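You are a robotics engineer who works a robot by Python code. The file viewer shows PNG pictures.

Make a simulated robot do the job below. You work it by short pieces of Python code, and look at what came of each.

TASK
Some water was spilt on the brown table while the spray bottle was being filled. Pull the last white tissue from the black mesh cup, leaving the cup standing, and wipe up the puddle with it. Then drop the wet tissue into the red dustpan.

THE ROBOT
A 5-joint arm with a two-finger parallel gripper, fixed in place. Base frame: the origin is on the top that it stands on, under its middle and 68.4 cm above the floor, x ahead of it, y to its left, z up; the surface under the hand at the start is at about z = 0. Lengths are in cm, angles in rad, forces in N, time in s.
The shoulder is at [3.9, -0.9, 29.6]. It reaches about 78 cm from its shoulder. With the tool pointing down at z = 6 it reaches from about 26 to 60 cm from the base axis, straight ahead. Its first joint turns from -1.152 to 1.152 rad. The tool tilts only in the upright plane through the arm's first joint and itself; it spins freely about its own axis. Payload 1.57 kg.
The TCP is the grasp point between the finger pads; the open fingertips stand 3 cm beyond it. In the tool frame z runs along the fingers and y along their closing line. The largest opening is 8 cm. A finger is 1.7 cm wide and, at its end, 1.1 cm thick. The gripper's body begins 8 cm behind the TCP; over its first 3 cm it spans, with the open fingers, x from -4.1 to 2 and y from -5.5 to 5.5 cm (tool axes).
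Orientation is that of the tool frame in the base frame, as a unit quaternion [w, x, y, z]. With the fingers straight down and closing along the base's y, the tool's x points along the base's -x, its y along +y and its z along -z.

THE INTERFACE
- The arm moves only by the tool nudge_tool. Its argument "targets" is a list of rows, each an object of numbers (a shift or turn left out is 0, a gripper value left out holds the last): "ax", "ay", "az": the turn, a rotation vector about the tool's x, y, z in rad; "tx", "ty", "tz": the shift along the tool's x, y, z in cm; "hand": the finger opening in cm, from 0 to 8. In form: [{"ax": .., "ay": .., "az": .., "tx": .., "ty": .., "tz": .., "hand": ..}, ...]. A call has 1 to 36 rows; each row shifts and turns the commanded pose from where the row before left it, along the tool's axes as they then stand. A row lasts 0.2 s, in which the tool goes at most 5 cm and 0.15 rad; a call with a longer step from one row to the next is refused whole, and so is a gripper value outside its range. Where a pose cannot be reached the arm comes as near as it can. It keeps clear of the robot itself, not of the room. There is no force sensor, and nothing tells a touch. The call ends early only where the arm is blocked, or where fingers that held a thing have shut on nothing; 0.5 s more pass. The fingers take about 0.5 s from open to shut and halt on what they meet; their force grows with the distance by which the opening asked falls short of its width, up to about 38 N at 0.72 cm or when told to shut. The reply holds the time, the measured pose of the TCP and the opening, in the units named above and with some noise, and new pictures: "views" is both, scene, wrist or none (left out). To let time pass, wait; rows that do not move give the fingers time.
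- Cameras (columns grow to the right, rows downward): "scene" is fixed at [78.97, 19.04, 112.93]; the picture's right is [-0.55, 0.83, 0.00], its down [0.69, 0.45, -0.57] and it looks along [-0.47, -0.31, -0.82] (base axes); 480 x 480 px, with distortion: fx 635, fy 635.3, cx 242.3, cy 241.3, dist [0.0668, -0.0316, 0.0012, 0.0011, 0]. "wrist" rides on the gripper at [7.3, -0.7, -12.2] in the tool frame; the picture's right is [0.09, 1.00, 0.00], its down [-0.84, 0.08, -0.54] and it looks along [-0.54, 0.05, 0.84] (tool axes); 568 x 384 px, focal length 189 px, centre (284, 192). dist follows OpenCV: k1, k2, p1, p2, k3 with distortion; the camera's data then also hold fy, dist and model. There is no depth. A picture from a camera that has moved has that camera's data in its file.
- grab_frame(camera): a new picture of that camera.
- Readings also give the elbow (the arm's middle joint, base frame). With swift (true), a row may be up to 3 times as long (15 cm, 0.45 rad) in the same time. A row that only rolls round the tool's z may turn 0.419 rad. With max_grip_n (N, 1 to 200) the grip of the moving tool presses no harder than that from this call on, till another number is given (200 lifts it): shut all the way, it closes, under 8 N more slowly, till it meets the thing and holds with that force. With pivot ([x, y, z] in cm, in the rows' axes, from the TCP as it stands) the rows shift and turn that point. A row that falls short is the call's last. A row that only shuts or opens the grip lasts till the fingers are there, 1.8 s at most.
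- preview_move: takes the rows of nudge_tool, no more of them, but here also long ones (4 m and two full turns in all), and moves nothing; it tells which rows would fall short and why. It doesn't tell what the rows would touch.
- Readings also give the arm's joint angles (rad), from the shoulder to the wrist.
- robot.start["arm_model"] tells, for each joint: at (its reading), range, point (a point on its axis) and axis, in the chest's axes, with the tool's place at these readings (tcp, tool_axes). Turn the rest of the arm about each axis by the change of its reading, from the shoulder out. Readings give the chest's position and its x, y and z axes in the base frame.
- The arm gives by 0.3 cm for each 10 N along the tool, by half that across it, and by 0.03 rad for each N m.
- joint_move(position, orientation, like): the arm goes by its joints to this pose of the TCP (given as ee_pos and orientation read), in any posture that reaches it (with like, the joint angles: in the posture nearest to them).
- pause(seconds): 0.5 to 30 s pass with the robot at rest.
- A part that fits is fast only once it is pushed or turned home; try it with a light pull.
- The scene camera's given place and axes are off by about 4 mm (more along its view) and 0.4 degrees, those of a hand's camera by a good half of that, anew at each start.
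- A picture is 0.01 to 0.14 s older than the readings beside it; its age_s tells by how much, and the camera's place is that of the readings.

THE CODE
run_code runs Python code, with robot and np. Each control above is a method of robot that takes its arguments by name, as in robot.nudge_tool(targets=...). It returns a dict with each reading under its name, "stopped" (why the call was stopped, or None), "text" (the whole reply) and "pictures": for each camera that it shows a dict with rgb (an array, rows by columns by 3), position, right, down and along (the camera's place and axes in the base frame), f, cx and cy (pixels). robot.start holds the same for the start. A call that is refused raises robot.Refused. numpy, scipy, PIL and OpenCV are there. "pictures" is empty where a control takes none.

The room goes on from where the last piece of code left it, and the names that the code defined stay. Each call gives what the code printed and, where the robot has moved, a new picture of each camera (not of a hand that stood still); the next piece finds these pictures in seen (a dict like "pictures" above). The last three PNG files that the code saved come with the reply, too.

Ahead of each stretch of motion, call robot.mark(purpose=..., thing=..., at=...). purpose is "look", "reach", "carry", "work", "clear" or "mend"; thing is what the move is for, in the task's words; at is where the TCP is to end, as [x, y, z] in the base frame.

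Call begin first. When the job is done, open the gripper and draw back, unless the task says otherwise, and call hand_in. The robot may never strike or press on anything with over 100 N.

Request:
begin()

```text
The code runs in /workdir/runs/start0.
t: 0.0
ee_pos: [42.72, -9.97, 28.52]
orientation: [0.0, 0.0, 1.0, 0.0]
opening: 8.02
joint angles: [0.229, 0.293, 0.0, 1.475, 0.0, 1.374, -0.229]
elbow: [13.25, -3.55, 53.58]
chest position: [0.07, 0.06, 29.61]
chest axes: [[1.0, 0.0, 0.0], [0.0, 1.0, 0.0], [0.0, 0.0, 1.0]]
at 0 s; pictures: scene, wrist
```

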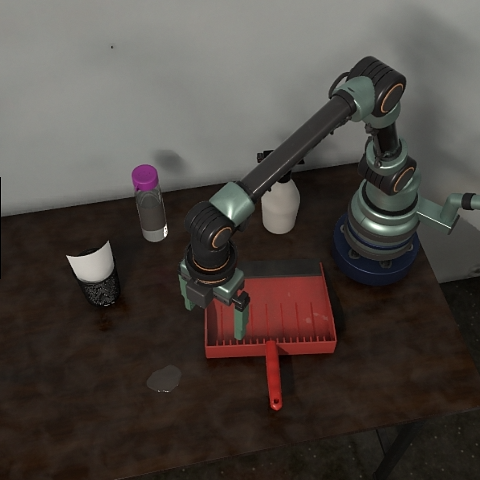

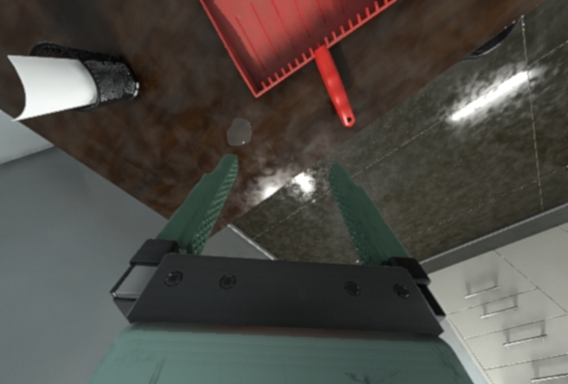

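```python
import numpy as np, cv2
from PIL import Image
S=robot.start
print({k:v for k,v in S.items() if k!='pictures'})
for k,p in S['pictures'].items():
    print(k,{a:b for a,b in p.items() if a!='rgb'})
def up(p,name,box=None,s=3):
    im=Image.fromarray(p['rgb'])
    if box: im=im.crop(box)
    im=im.resize((im.width*s,im.height*s),Image.BICUBIC); im.save(name)
up(S['pictures']['scene'],'s.png',s=3)
up(S['pictures']['wrist'],'w.png',s=3)
up(S['pictures']['scene'],'s2.png',(50,220,210,410),s=6)
```

```text
{'stopped': None, 'text': 't: 0.0\nee_pos: [42.72, -9.97, 28.52]\norientation: [0.0, 0.0, 1.0, 0.0]\nopening: 8.02\njoint angles: [0.229, 0.293, 0.0, 1.475, 0.0, 1.374, -0.229]\nelbow: [13.25, -3.55, 53.58]\nchest position: [0.07, 0.06, 29.61]\nchest axes: [[1.0, 0.0, 0.0], [0.0, 1.0, 0.0], [0.0, 0.0, 1.0]]', 't': 0.0, 'ee_pos': [42.72, -9.97, 28.52], 'orientation': [0.0, 0.0, 1.0, 0.0], 'opening': 8.02, 'joint angles': [0.229, 0.293, 0.0, 1.475, 0.0, 1.374, -0.229], 'elbow': [13.25, -3.55, 53.58], 'chest position': [0.07, 0.06, 29.61], 'chest axes': [[1.0, 0.0, 0.0], [0.0, 1.0, 0.0], [0.0, 0.0, 1.0]], 'arm_model': {'at': [0.22916, 0.29374, 0.0, 1.47411, 0.0, 1.3734, -0.22934], 'range': [[-1.11701, 1.11701], [-1.46608, 2.05949], [0.0, 0.0], [0.03491, 2.56563], [0.0, 0.0], [-1.8675, 2.16421], [-3.00197, 3.00197]], 'point': [[0.0, 0.0, -10.6], [3.9, -0.91, 0.0], [6.07, -1.42, 7.4], [13.38, -3.12, 23.97], [23.08, -5.38, 24.41], [42.72, -9.97, 20.39], [42.72, -9.97, 14.39]], 'axis': [[0.0, 0.0, -1.0], [0.2272, 0.9738, 0.0], [0.0, 0.0, 0.0], [0.2272, 0.9738, 0.0], [0.0, 0.0, 0.0], [0.2272, 0.9738, 0.0], [0.0003, -0.0001, -1.0]], 'slides': [False, False, False, False, False, False, False], 'tcp': [42.72, -9.97, -1.11], 'tool_axes': [[-1.0, -0.0002, -0.0003], [-0.0002, 1.0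, -0.0001], [0.0003, -0.0001, -1.0]]}}
scene {'position': array([ 78.97,  19.04, 112.93]), 'right': array([-0.5518,  0.834 ,  0.    ]), 'down': array([ 0.6859,  0.4538, -0.5688]), 'along': array([-0.4744, -0.3139, -0.8225]), 'f': 635.0, 'cx': 242.3, 'cy': 241.3, 'fy': 635.3, 'dist': array([ 0.0668, -0.0316,  0.0012,  0.0011,  0.    ]), 'model': 'radial', 'age_s': 0.097}
wrist {'position': array([ 35.73, -10.5 ,  40.65]), 'right': array([-0.0931,  0.9956,  0.0014]), 'down': array([0.8363, 0.0774, 0.5427]), 'along': array([ 0.5403,  0.0518, -0.8399]), 'f': 188.7, 'cx': 284.0, 'cy': 192.0, 'age_s': 0.034}
at 0 s; pictures: s.png, w.png, s2.png
```

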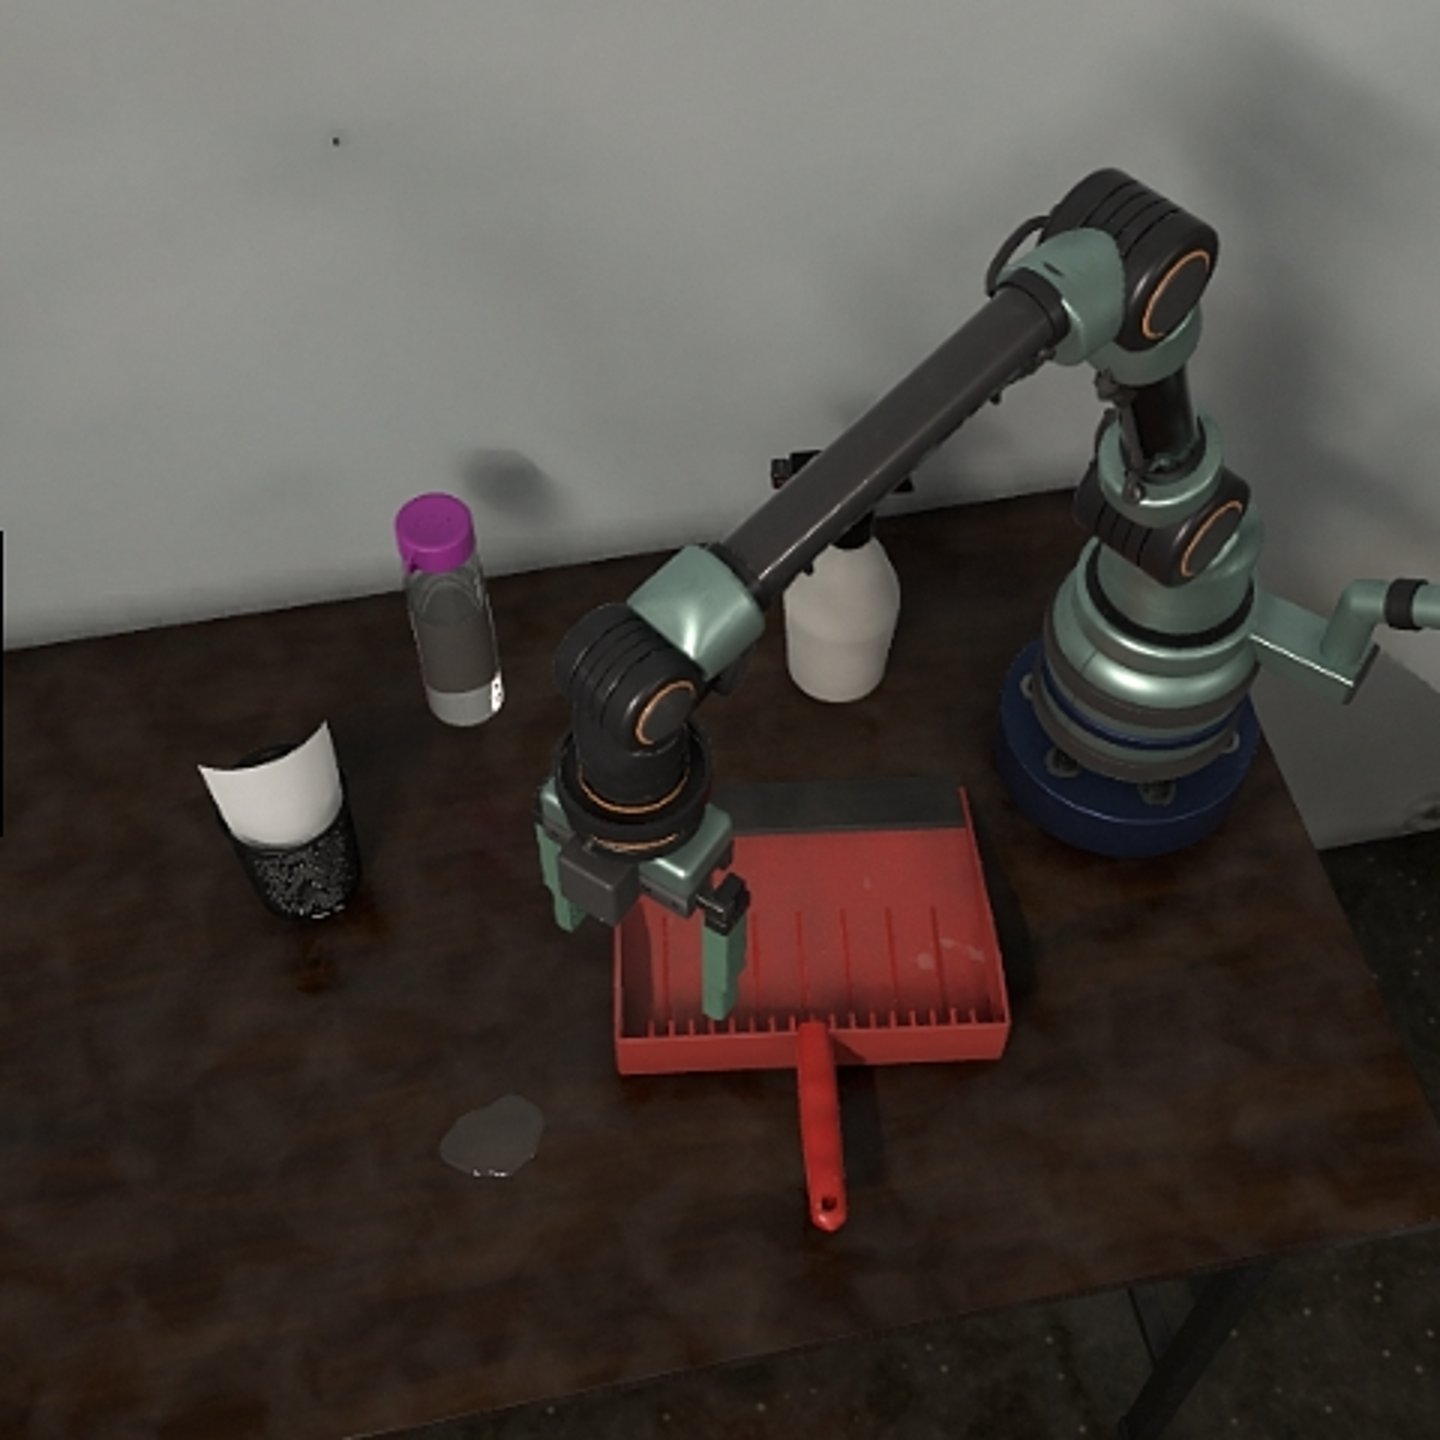

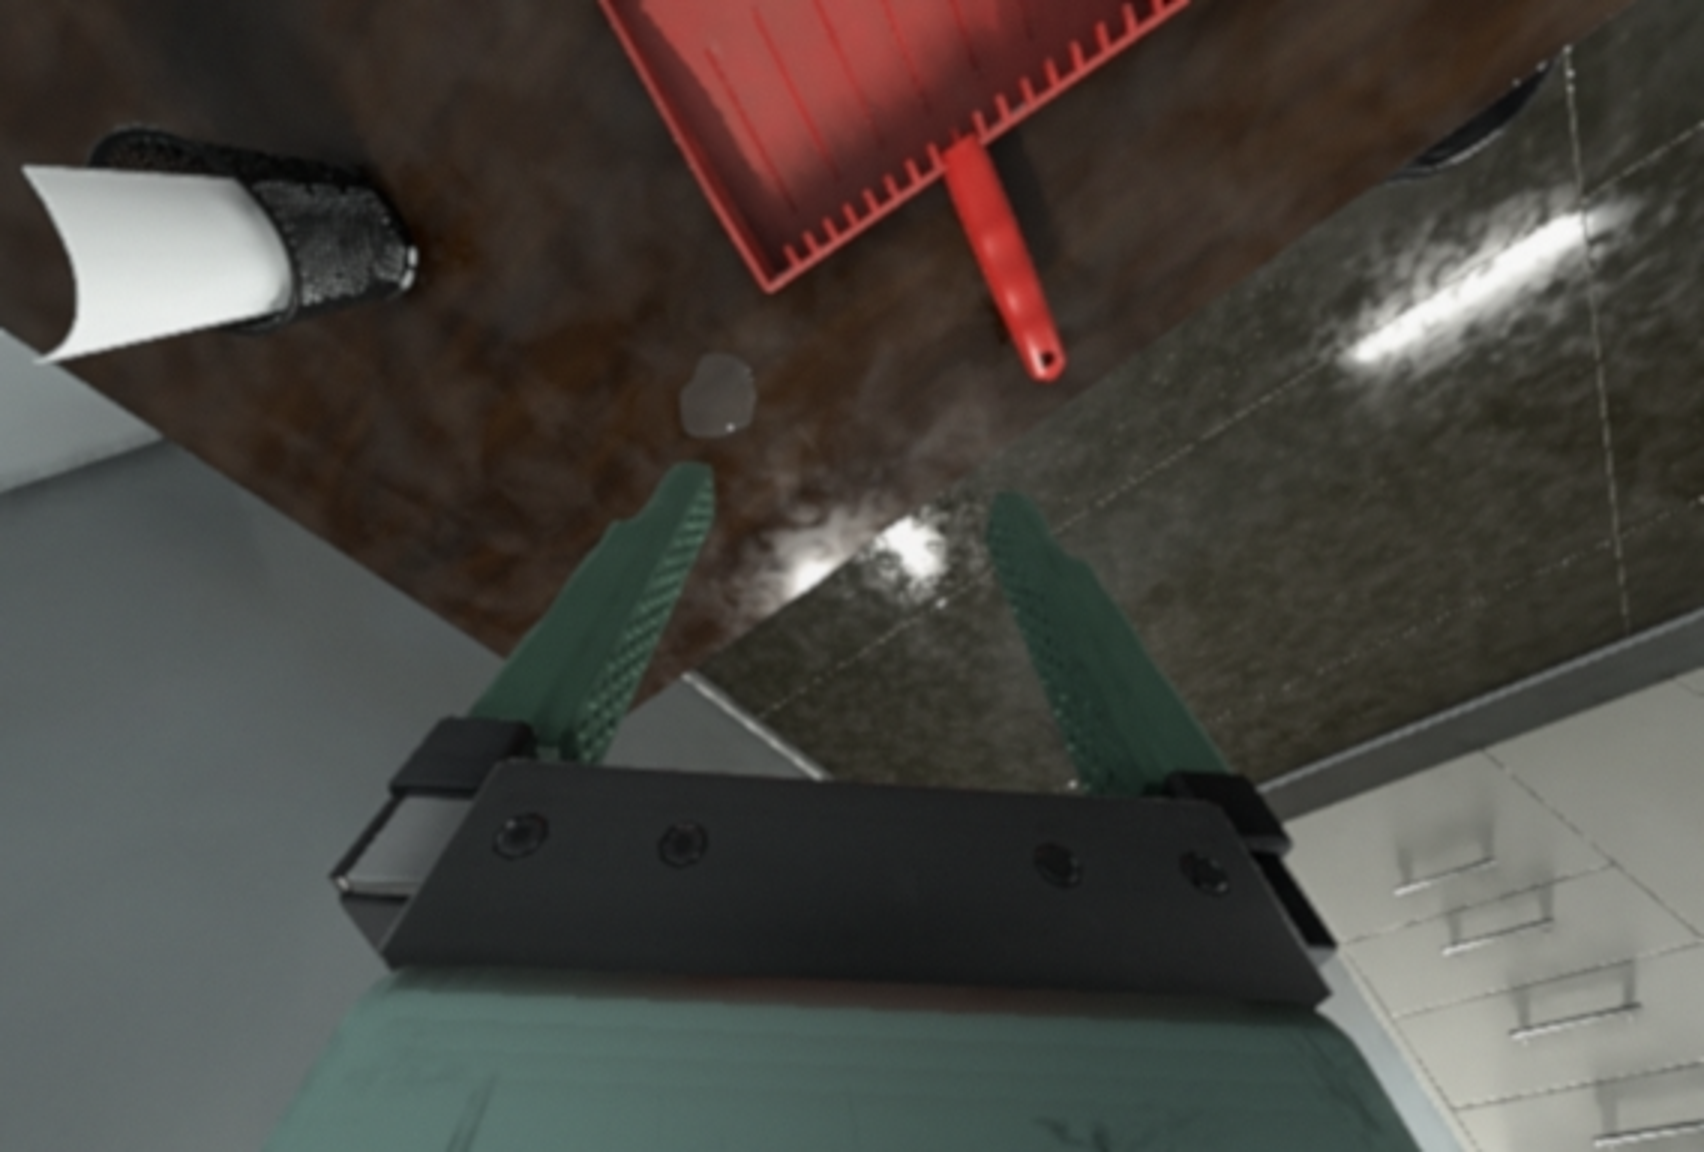

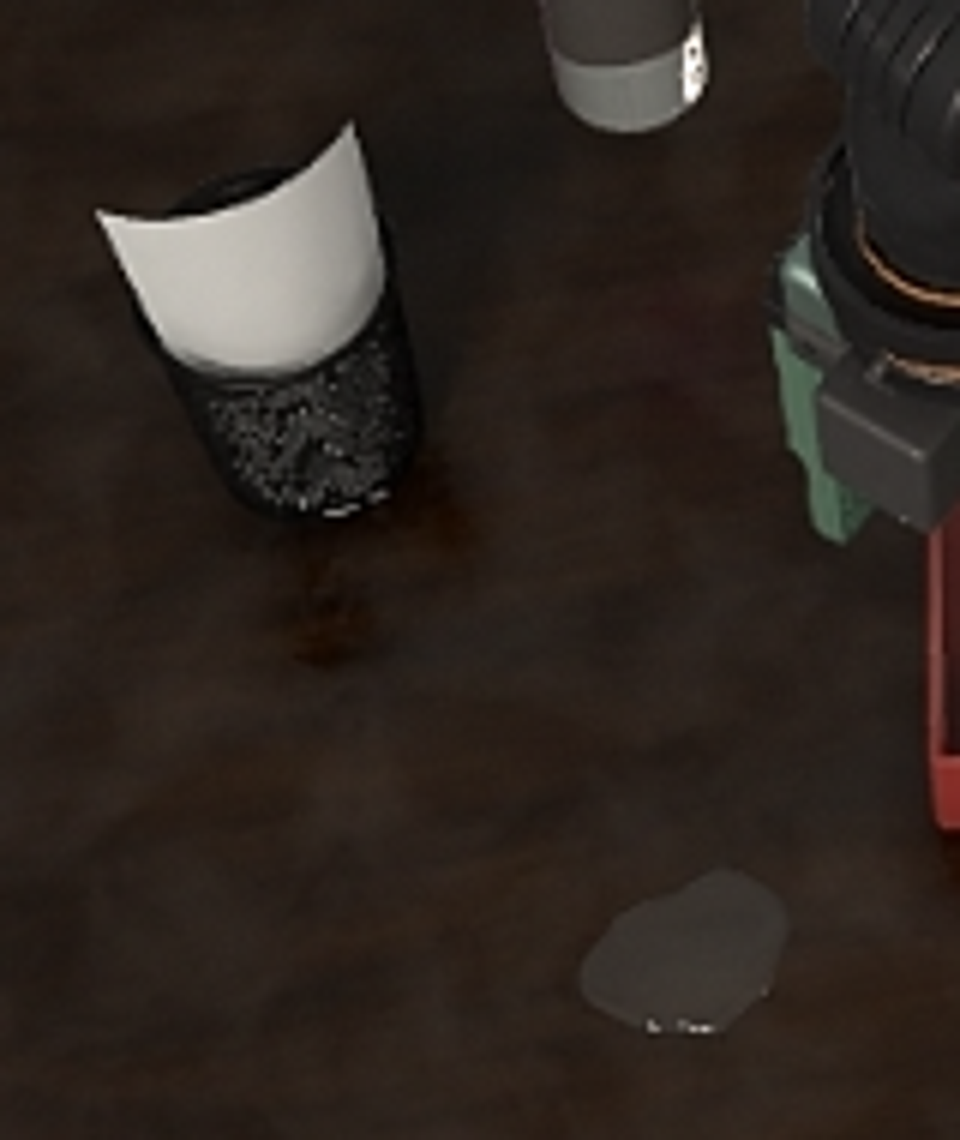

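```python
from scipy.spatial.transform import Rotation as Rot
def ray(p,u,v):
    K=np.array([[p['f'],0,p['cx']],[0,p.get('fy',p['f']),p['cy']],[0,0,1]])
    d=np.array(p.get('dist',np.zeros(5)),float)
    x,y=cv2.undistortPoints(np.array([[[u,v]]],float),K,d)[0,0]
    r=x*np.array(p['right'])+y*np.array(p['down'])+np.array(p['along'])
    return np.array(p['position'],float),r/np.linalg.norm(r)
def onz(p,u,v,z=0):
    o,r=ray(p,u,v); return o+r*(z-o[2])/r[2]
def proj(p,P):
    P=np.atleast_2d(np.array(P,float))-p['position']
    C=np.stack([P@p['right'],P@p['down'],P@p['along']],1)
    K=np.array([[p['f'],0,p['cx']],[0,p.get('fy',p['f']),p['cy']],[0,0,1]])
    d=np.array(p.get('dist',np.zeros(5)),float)
    return cv2.projectPoints(C,np.zeros(3),np.zeros(3),K,d)[0][:,0]
def tri(*obs):
    A=np.zeros((3,3));b=np.zeros(3);rs=[]
    for p,u,v in obs:
        o,r=ray(p,u,v);M=np.eye(3)-np.outer(r,r);A+=M;b+=M@o;rs.append((o,M))
    X=np.linalg.solve(A,b)
    return X.round(2),[round(float(np.linalg.norm(M@(X-o))),2) for o,M in rs]
s0=S['pictures']['scene'];w0=S['pictures']['wrist']
def avg(cam,n=6):
    ps=[robot.grab_frame(camera=cam) for i in range(n)]
    ps=[q['pictures'][cam] for q in ps]
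    p=dict(ps[-1]);p['rgb']=np.mean([q['rgb'] for q in ps],0).astype(np.uint8)
    for k in ['position','right','down','along']: p[k]=np.mean([q[k] for q in ps],0)
    return p
def upg(p,name,box,s,g=0.6):
    q=dict(p);q['rgb']=(255*(p['rgb']/255.)**g).astype(np.uint8);up(q,name,box,s)
print('cornerA',tri((s0,50+352/6-.5,220+122/6-.5),(w0,23/3-.5,167/3-.5)))
print('cornerB',tri((s0,50+97/6-.5,220+212/6-.5),(w0,42/3-.5,361/3-.5)))
print('puddle',tri((s0,50+686/6-.5,220+955/6-.5),(w0,717/3-.5,396/3-.5)))
print('pan corner',tri((s0,617/3-.5,1040/3-.5),(w0,769/3-.5,291/3-.5)))
print('pan hole',tri((s0,828/3-.5,1204/3-.5),(w0,1046/3-.5,358/3-.5)))
for u,v in [(582,975),(620,912),(725,870),(785,910),(770,990),(720,1030),(650,1030),(600,1010)]:
    print(onz(s0,50+u/6-.5,220+v/6-.5).round(2))
for u,v in [(681,400),(690,365),(715,353),(750,367),(755,400),(745,428),(710,437),(686,430)]:
    print('w',onz(w0,u/3-.5,v/3-.5).round(2))
for u,v,z in [(617,1040,4),(1008,1022,4),(963,788,0.5),(622,1075,0),(1002,1058,0)]:
    print('pan',onz(s0,u/3-.5,v/3-.5,z).round(2))
print('bottle',onz(s0,466/3,700/3),'spray',onz(s0,836/3,665/3))
s1=avg('scene');w1=avg('wrist')
upg(s1,'a.png',(55,230,135,320),12,0.5)
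upg(w1,'b.png',(0,30,150,130),9,0.5)
print(robot.grab_frame(camera='scene')['text'])
```

```text
cornerA (array([ 37.07, -38.11,  17.34]), [0.02, 0.02])
cornerB (array([ 43.71, -42.48,  16.87]), [0.11, 0.11])
puddle (array([ 47.8 , -19.28,  -0.83]), [0.07, 0.07])
pan corner (array([ 40.  , -14.96,   4.53]), [0.06, 0.06])
pan hole (array([41.95,  1.55,  5.41]), [0.05, 0.05])
[ 50.33 -21.37   0.  ]
[ 48.05 -21.68   0.  ]
[ 45.11 -19.77   0.  ]
[ 45.14 -17.38   0.  ]
[ 47.51 -16.19   0.  ]
[ 49.39 -16.71   0.  ]
[ 50.57 -18.51   0.  ]
[ 50.91 -20.2    0.  ]
w [ 48.06 -21.6    0.  ]
w [ 45.59 -20.81   0.  ]
w [ 44.64 -19.07   0.  ]
w [ 45.34 -16.7    0.  ]
w [ 47.57 -16.36   0.  ]
w [ 49.67 -17.09   0.  ]
w [ 50.59 -19.66   0.  ]
w [ 50.22 -21.39   0.  ]
pan [ 39.82 -15.19   4.  ]
pan [25.29  4.49  4.  ]
pan [ 9.5  -7.22  0.5 ]
pan [ 40.19 -14.77   0.  ]
pan [25.76  4.85  0.  ]
bottle [ 22.53071617 -41.03279222   0.        ] spray [  5.00696413 -20.26867737   0.        ]
taken
at 0 s; pictures: a.png, b.png
```

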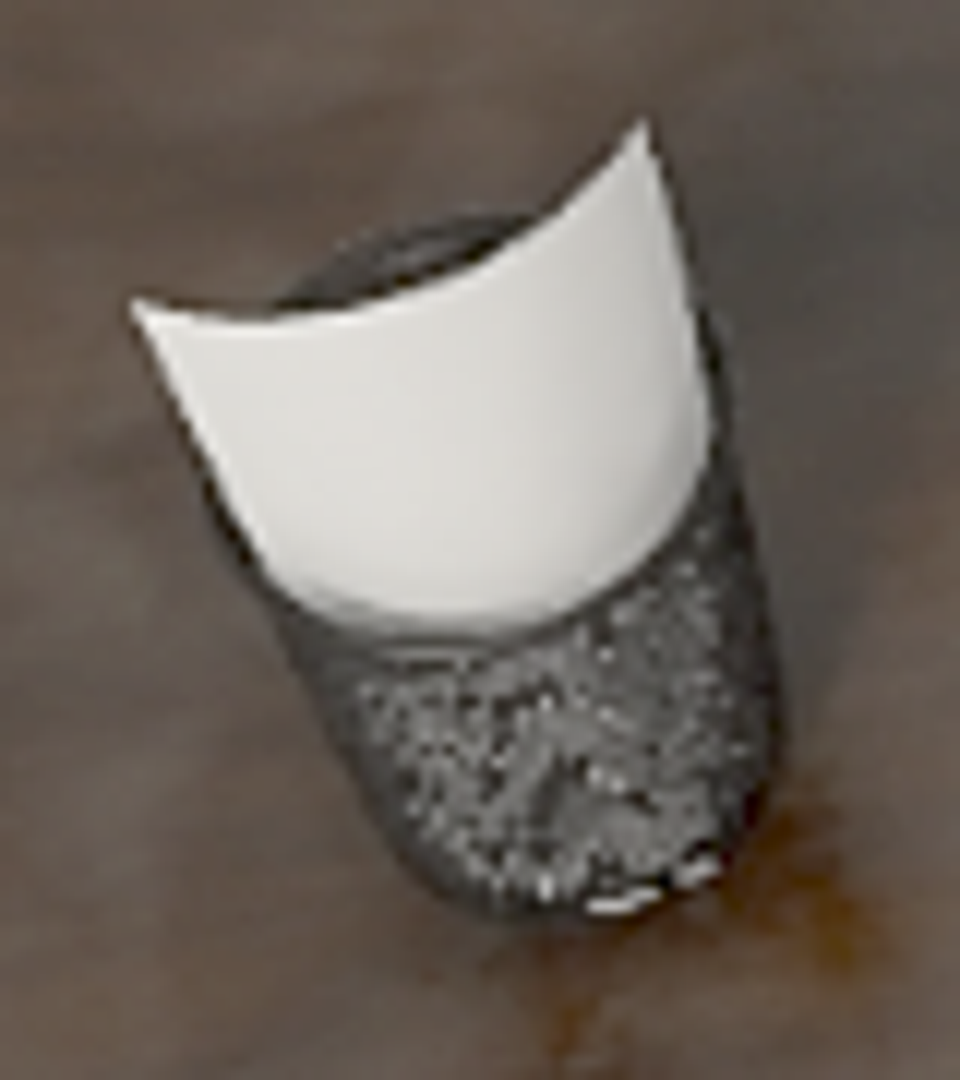

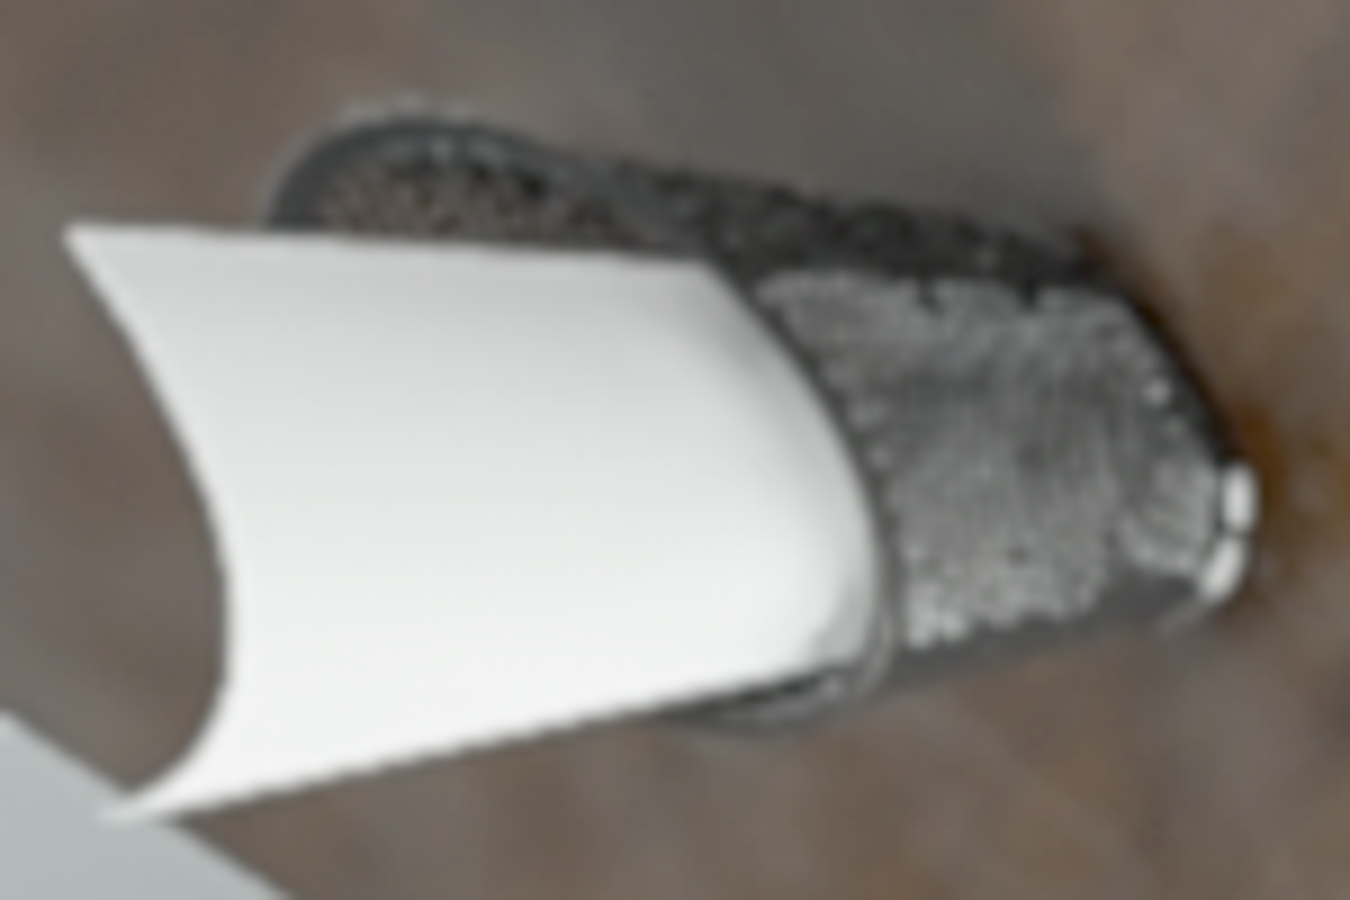

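```python
from scipy.optimize import least_squares
def A(u,v): return (55+u/12-.5,230+v/12-.5)
def B(u,v): return (u/9-.5,30+v/9-.5)
print(tri((s1,*A(645,118)),(w1,*B(62,228))),tri((s1,*A(130,298)),(w1,*B(103,822))))
for uv in [(130,298),(200,318),(280,322),(380,302),(470,268),(560,208),(645,118)]:
    print('s',onz(s1,*A(*uv),17.1).round(2))
for uv in [(62,228),(130,335),(195,470),(228,600),(218,700),(175,775),(103,822)]:
    print('w',onz(w1,*B(*uv),17.1).round(2))
rs=[A(*x) for x in [(290,290),(380,228),(480,208),(715,340),(728,450),(660,570),(560,632),(450,655),(340,640),(250,575),(205,480)]]
rw=[B(*x) for x in [(275,210),(330,135),(420,115),(550,145),(740,275),(850,430),(895,600),(860,700),(760,730)]]
def res(x):
    return [np.linalg.norm(onz(s1,*uv,x[2])[:2]-x[:2])-x[3] for uv in rs]+[np.linalg.norm(onz(w1,*uv,x[2])[:2]-x[:2])-x[3] for uv in rw]
r=least_squares(res,[39,-42,10,4]);print(r.x,np.round(r.fun,2))
print([m for m in dir(robot) if not m.startswith('_')])
# table edges
for uv in [(0,655),(1070,490),(1260,720),(1440,1100),(1440,1222),(345,1440)]:
    print(onz(s0,uv[0]/3,uv[1]/3).round(1))
for uv in [(0,328),(500,655),(690,672),(1640,0)]:
    print(onz(w0,uv[0]/3,uv[1]/3).round(1))
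```

```text
(array([ 37.03, -38.1 ,  17.42]), [0.0, 0.0]) (array([ 43.76, -42.43,  17.18]), [0.09, 0.09])
s [ 43.66 -42.56  17.1 ]
s [ 43.36 -41.45  17.1 ]
s [ 42.76 -40.4   17.1 ]
s [ 41.66 -39.4   17.1 ]
s [ 40.46 -38.69  17.1 ]
s [ 38.88 -38.28  17.1 ]
s [ 36.9  -38.29  17.1 ]
w [ 37.05 -38.48  17.1 ]
w [ 38.05 -38.4   17.1 ]
w [ 39.41 -38.54  17.1 ]
w [ 40.86 -39.05  17.1 ]
w [ 42.09 -39.92  17.1 ]
w [ 43.11 -41.07  17.1 ]
w [ 43.82 -42.41  17.1 ]
[ 39.72574548 -41.27148457   9.39502903   4.20661374] [ 0.01  0.16  0.1  -0.11 -0.01  0.07  0.05  0.01 -0.   -0.09 -0.03 -0.07
 -0.05 -0.06 -0.02  0.05 -0.02 -0.01  0.07 -0.07]
['Refused', 'start']
[ 38.1 -71.9   0. ]
[-19.6 -13.9   0. ]
[-7.6  7.6 -0. ]
[13.  29.1  0. ]
[20.5 32.   0. ]
[ 66.9 -14.9   0. ]
[ 47.6 -66.2   0. ]
[ 73.7 -40.1   0. ]
[ 74.2 -22.5   0. ]
[22.9 29.2  0. ]
at 0 s; pictures: none, as the robot has not moved
```

```python
from scipy.interpolate import PchipInterpolator, CubicSpline
R0=np.diag([-1.,1,-1])
def Rof(q):
    phi=np.arctan2(q[1],q[0]);n=np.array([-np.sin(phi),np.cos(phi),0])
    return Rot.from_rotvec(-q[4]*n).as_matrix()@Rot.from_rotvec([0,0,q[3]]).as_matrix()@R0
cur=np.array([42.72,-9.97,28.5,0,0,8.])   # x y z yaw tilt hand
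def mkrows(qs,hand=True):
    rows=[];a=cur
    for q in qs:
        Ra=Rof(a);t=Ra.T@(q[:3]-a[:3]);w=Rot.from_matrix(Ra.T@Rof(q)).as_rotvec()
        r=dict(tx=t[0],ty=t[1],tz=t[2],ax=w[0],ay=w[1],az=w[2])
        if hand: r['hand']=float(np.clip(q[5],0,8))
        rows.append({k:float(v) for k,v in r.items()});a=q
    return rows
def path(wps,n,ease=0.25):
    W=np.array([cur]+[np.array(w,float) for w in wps])
    d=np.r_[0,np.cumsum(np.linalg.norm(np.diff(W[:,:3],axis=0),axis=1)+1e-3)];d/=d[-1]
    f=PchipInterpolator(d,W)
    t=(np.arange(n)+.5)/n;v=np.minimum(1,np.minimum(t,1-t)/ease+0.1);s=np.cumsum(v)/v.sum()
    return f(np.clip(s,0,1))
def go(qs,hand=True,**kw):
    global cur,last
    last=robot.nudge_tool(targets=mkrows(qs,hand),**kw)
    cur=np.array(qs[-1]);print(last['text'].split('elbow')[0],'stopped:',last['stopped'],'cmd',cur.round(2))
    return last
yaw=np.radians(-32.8)
qs=path([[42.3,-28,26.5,yaw*0.7,0.02,5],[41.2,-39.05,23,yaw,0.02,4]],11)
print(np.round(qs,2))
pv=robot.preview_move(targets=mkrows(qs));print(pv['text'])
```

```text
[[ 4.272e+01 -1.094e+01  2.849e+01 -2.000e-02  0.000e+00  7.800e+00]
 [ 4.270e+01 -1.314e+01  2.842e+01 -8.000e-02  1.000e-02  7.360e+00]
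 [ 4.266e+01 -1.652e+01  2.816e+01 -1.600e-01  1.000e-02  6.720e+00]
 [ 4.258e+01 -1.987e+01  2.778e+01 -2.400e-01  1.000e-02  6.140e+00]
 [ 4.248e+01 -2.319e+01  2.730e+01 -3.100e-01  2.000e-02  5.620e+00]
 [ 4.236e+01 -2.648e+01  2.676e+01 -3.700e-01  2.000e-02  5.180e+00]
 [ 4.221e+01 -2.973e+01  2.615e+01 -4.300e-01  2.000e-02  4.810e+00]
 [ 4.194e+01 -3.295e+01  2.526e+01 -4.800e-01  2.000e-02  4.480e+00]
 [ 4.158e+01 -3.613e+01  2.414e+01 -5.300e-01  2.000e-02  4.200e+00]
 [ 4.132e+01 -3.817e+01  2.335e+01 -5.600e-01  2.000e-02  4.050e+00]
 [ 4.120e+01 -3.905e+01  2.300e+01 -5.700e-01  2.000e-02  4.000e+00]]
every row is in reach
at 0 s; pictures: scene, wrist
```

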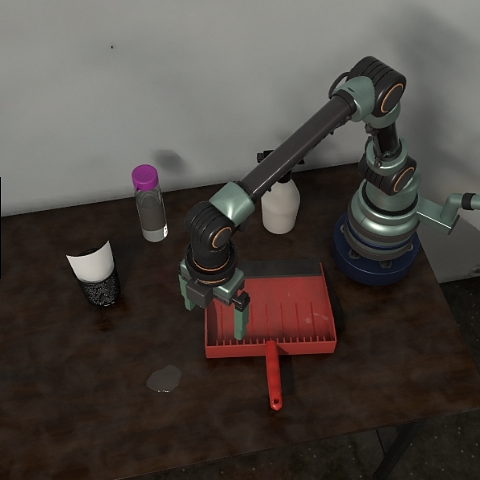

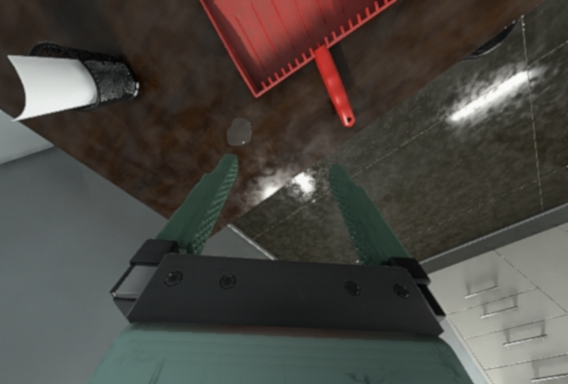

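```python
np.set_printoptions(suppress=True)
robot.mark(purpose='reach',thing='white tissue',at=[41.2,-39.05,16.3])
r=go(qs)
s2=avg('scene',4);w2=avg('wrist',4)
up(w2,'a.png',(134,40,434,280),4);upg(s2,'b.png',(20,170,180,330),6,0.7)
print(proj(w2,[[37.03,-38.1,17.42],[43.76,-42.43,17.18],[41.2,-39.05,17.2]]))
```

```text
t: 2.9
ee_pos: [41.3, -39.12, 22.9]
orientation: [0.008, 0.281, 0.96, -0.005]
opening: 3.91
joint angles: [0.757, 0.932, 0.0, 0.675, 0.0, 1.515, -0.187]
 stopped: None cmd [ 41.2  -39.05  23.    -0.57   0.02   4.  ]
[[269.64496979 110.89416245]
 [266.11389033 187.10906963]
 [282.32978643 154.85038532]]
at 3 s; pictures: scene, wrist, a.png, b.png
```

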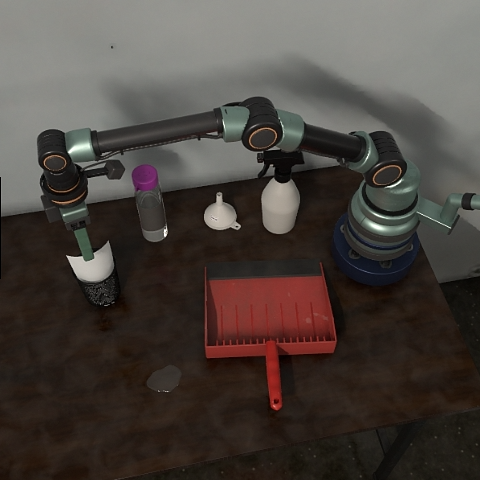

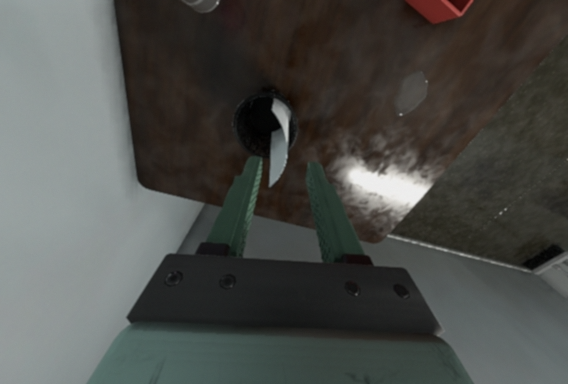

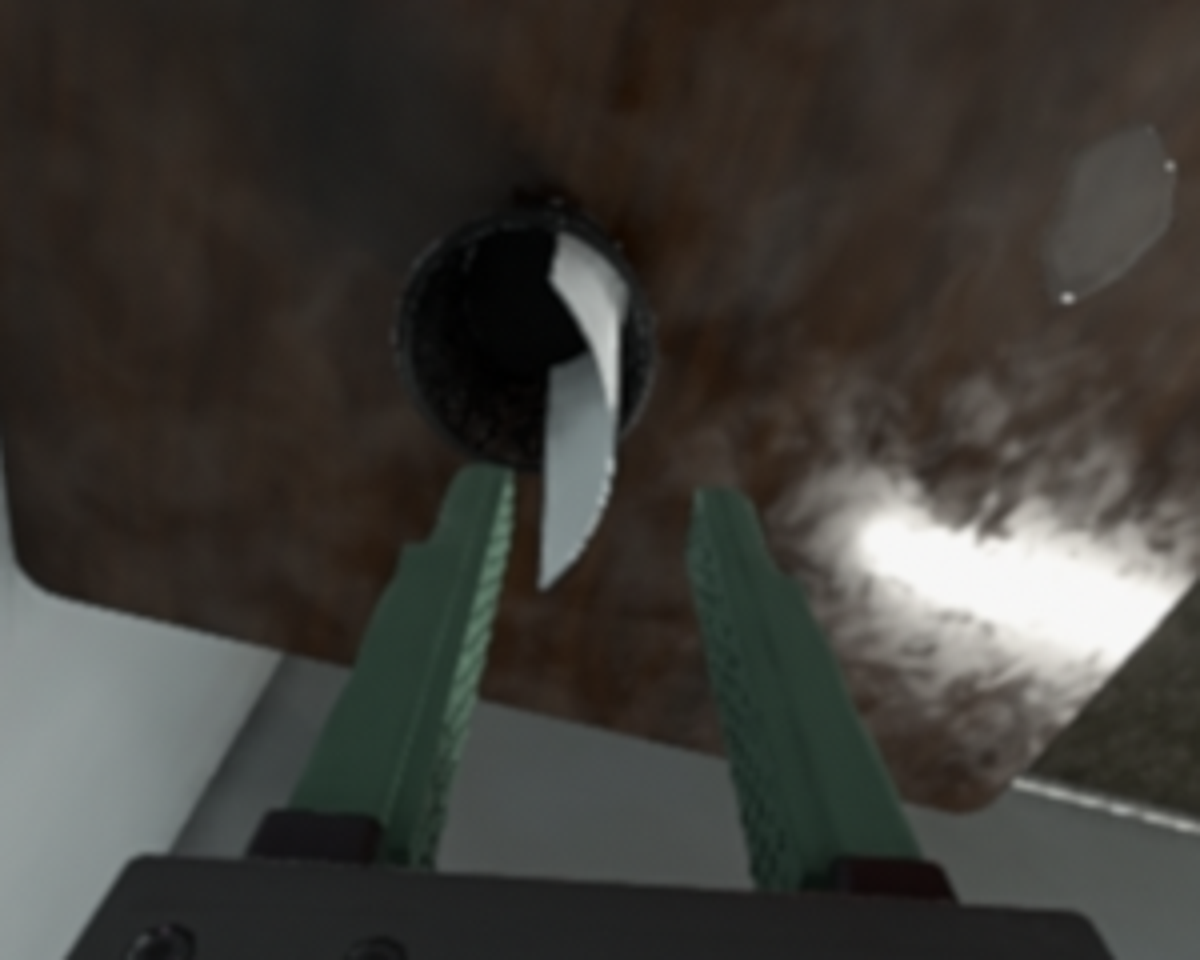

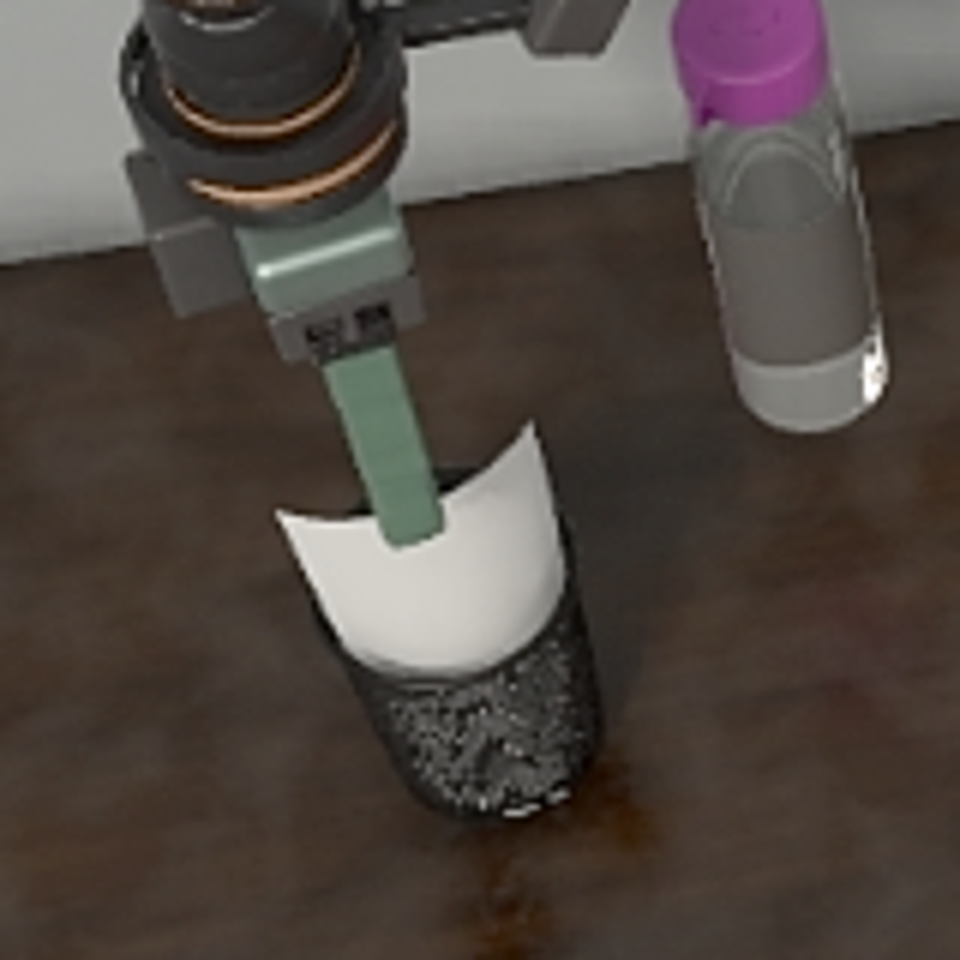

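```python
def C(u,v): return (134+u/4-.5,40+v/4-.5)
print(tri((s1,*A(645,118)),(w1,*B(62,228)),(w2,*C(549,276))),tri((s1,*A(130,298)),(w1,*B(103,822)),(w2,*C(541,592))))
for uv in [(549,276),(585,340),(605,395),(614,450),(603,515),(541,592)]:
    print(onz(w2,*C(*uv),17.2).round(2))
for uv in [(1150,123),(1175,170),(1172,220),(1120,275),(1062,300),(1046,255),(1075,165)]:
    print('pud',onz(w2,*C(*uv),0).round(2))
print(tri((s0,50+686/6-.5,220+955/6-.5),(w0,717/3-.5,396/3-.5),(w2,*C(1110,210))))
print('tips',onz(w2,*C(512,470),19.9).round(2),onz(w2,*C(697,490),19.9).round(2))
print({k:v for k,v in w2.items() if k!='rgb'})
```

```text
(array([ 37.  , -37.99,  17.49]), [0.1, 0.03, 0.13]) (array([ 43.8 , -42.21,  17.36]), [0.16, 0.1, 0.09])
[ 36.93 -37.95  17.2 ]
[ 38.49 -37.89  17.2 ]
[ 39.82 -38.07  17.2 ]
[ 41.15 -38.5   17.2 ]
[ 42.61 -39.56  17.2 ]
[ 43.93 -42.19  17.2 ]
pud [ 44.98 -17.01   0.  ]
pud [ 47.12 -16.29   0.  ]
pud [ 49.   -16.55   0.  ]
pud [ 50.25 -18.71   0.  ]
pud [ 50.17 -21.06   0.  ]
pud [ 47.99 -21.38   0.  ]
pud [ 45.11 -19.8    0.  ]
(array([ 47.68, -18.97,  -0.13]), [0.35, 0.14, 0.33])
tips [ 39.57 -40.16  19.9 ] [ 41.8  -36.85  19.9 ]
{'position': array([ 34.74, -35.41,  34.9 ]), 'right': array([ 0.4602,  0.8878, -0.0052]), 'down': array([ 0.7387, -0.3796,  0.5571]), 'along': array([ 0.4926, -0.2602, -0.8305]), 'f': 188.7, 'cx': 284.0, 'cy': 192.0, 'age_s': 0.035}
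at 3 s; pictures: none, as the robot has not moved
```

```python
qs=list(path([[41.15,-38.85,16.4,yaw,0.0,4]],4))
qs.append(np.array([41.15,-38.85,16.4,yaw,0.0,0]))
r=go(qs)
s3=avg('scene',4);w3=avg('wrist',4)
up(w3,'a.png',(134,40,434,280),4);upg(s3,'b.png',(20,170,180,330),6,0.7)
```

```text
t: 4.6
ee_pos: [41.21, -38.71, 16.37]
orientation: [0.0, 0.282, 0.96, 0.0]
opening: 0.15
joint angles: [0.756, 0.972, 0.0, 0.817, 0.0, 1.351, -0.185]
 stopped: None cmd [ 41.15 -38.85  16.4   -0.57   0.     0.  ]
at 5 s; pictures: scene, wrist, a.png, b.png
```

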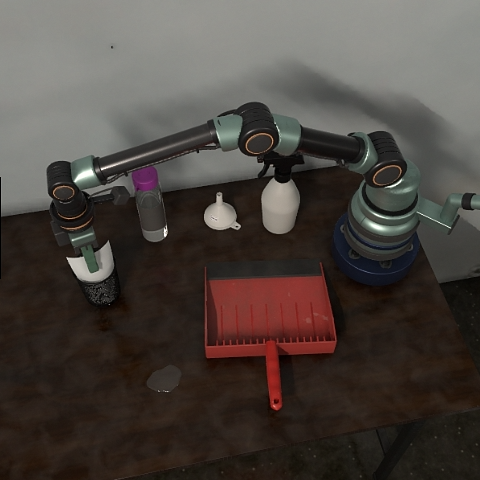

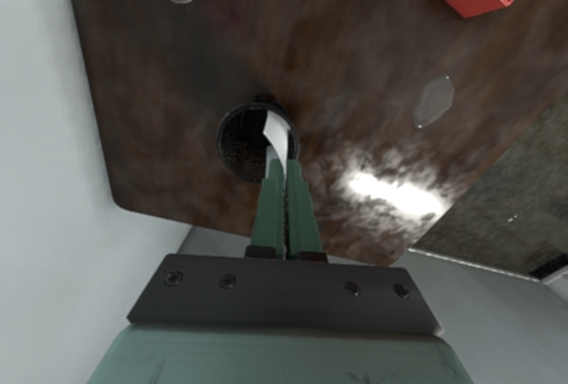

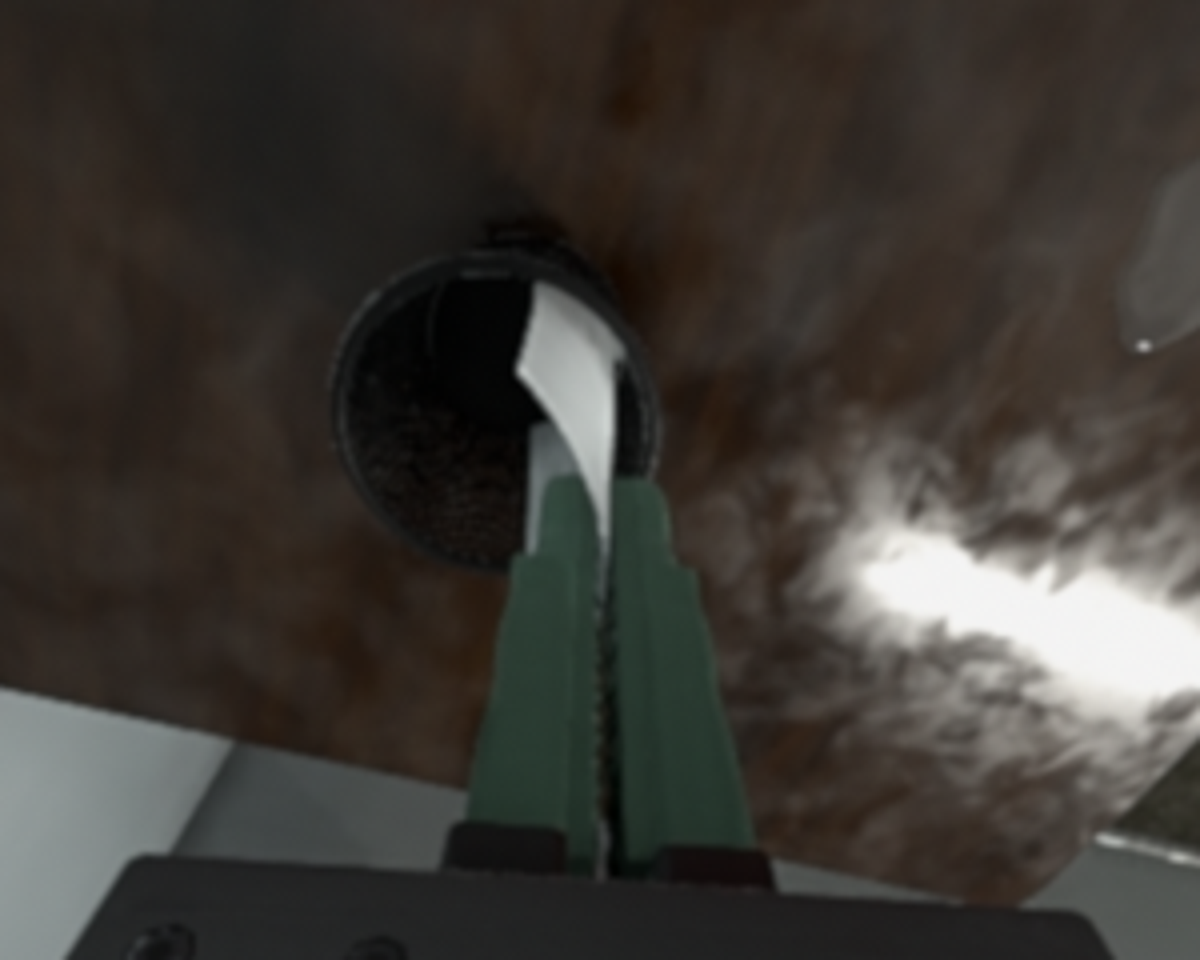

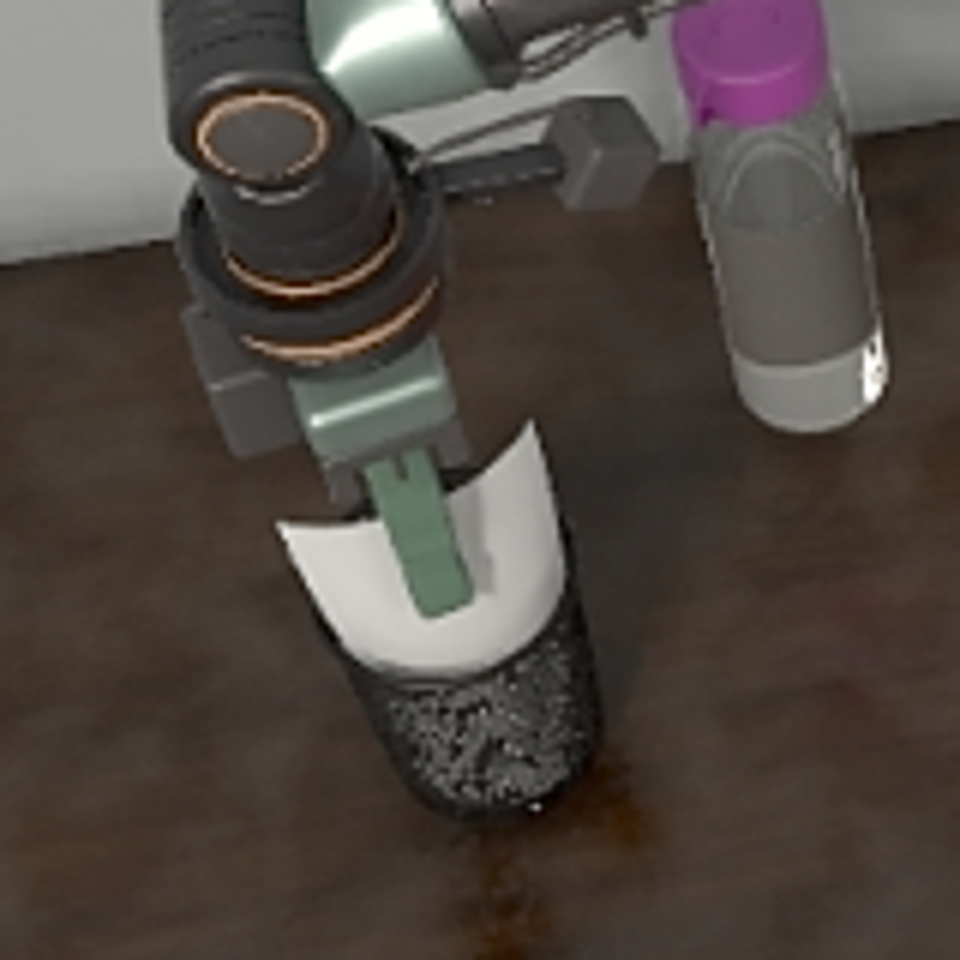

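```python
qs=path([[40.55,-38.3,28.6,yaw,0.07,0]],9)
pv=robot.preview_move(targets=mkrows(qs));print(pv['text'])
if 'every row' in pv['text']:
    robot.mark(purpose='work',thing='white tissue',at=[40.55,-38.3,28.6])
    r=go(qs)
    s4=avg('scene',4);w4=avg('wrist',4)
    up(w4,'a.png',(134,40,434,280),4);upg(s4,'b.png',(10,160,170,320),6,0.7)
```

```text
every row is in reach
t: 6.8
ee_pos: [40.58, -38.23, 28.51]
orientation: [0.029, 0.281, 0.959, -0.015]
opening: 0.15
joint angles: [0.757, 0.813, 0.0, 0.689, 0.0, 1.574, -0.187]
 stopped: None cmd [ 40.55 -38.3   28.6   -0.57   0.07   0.  ]
at 7 s; pictures: scene, wrist, a.png, b.png
```

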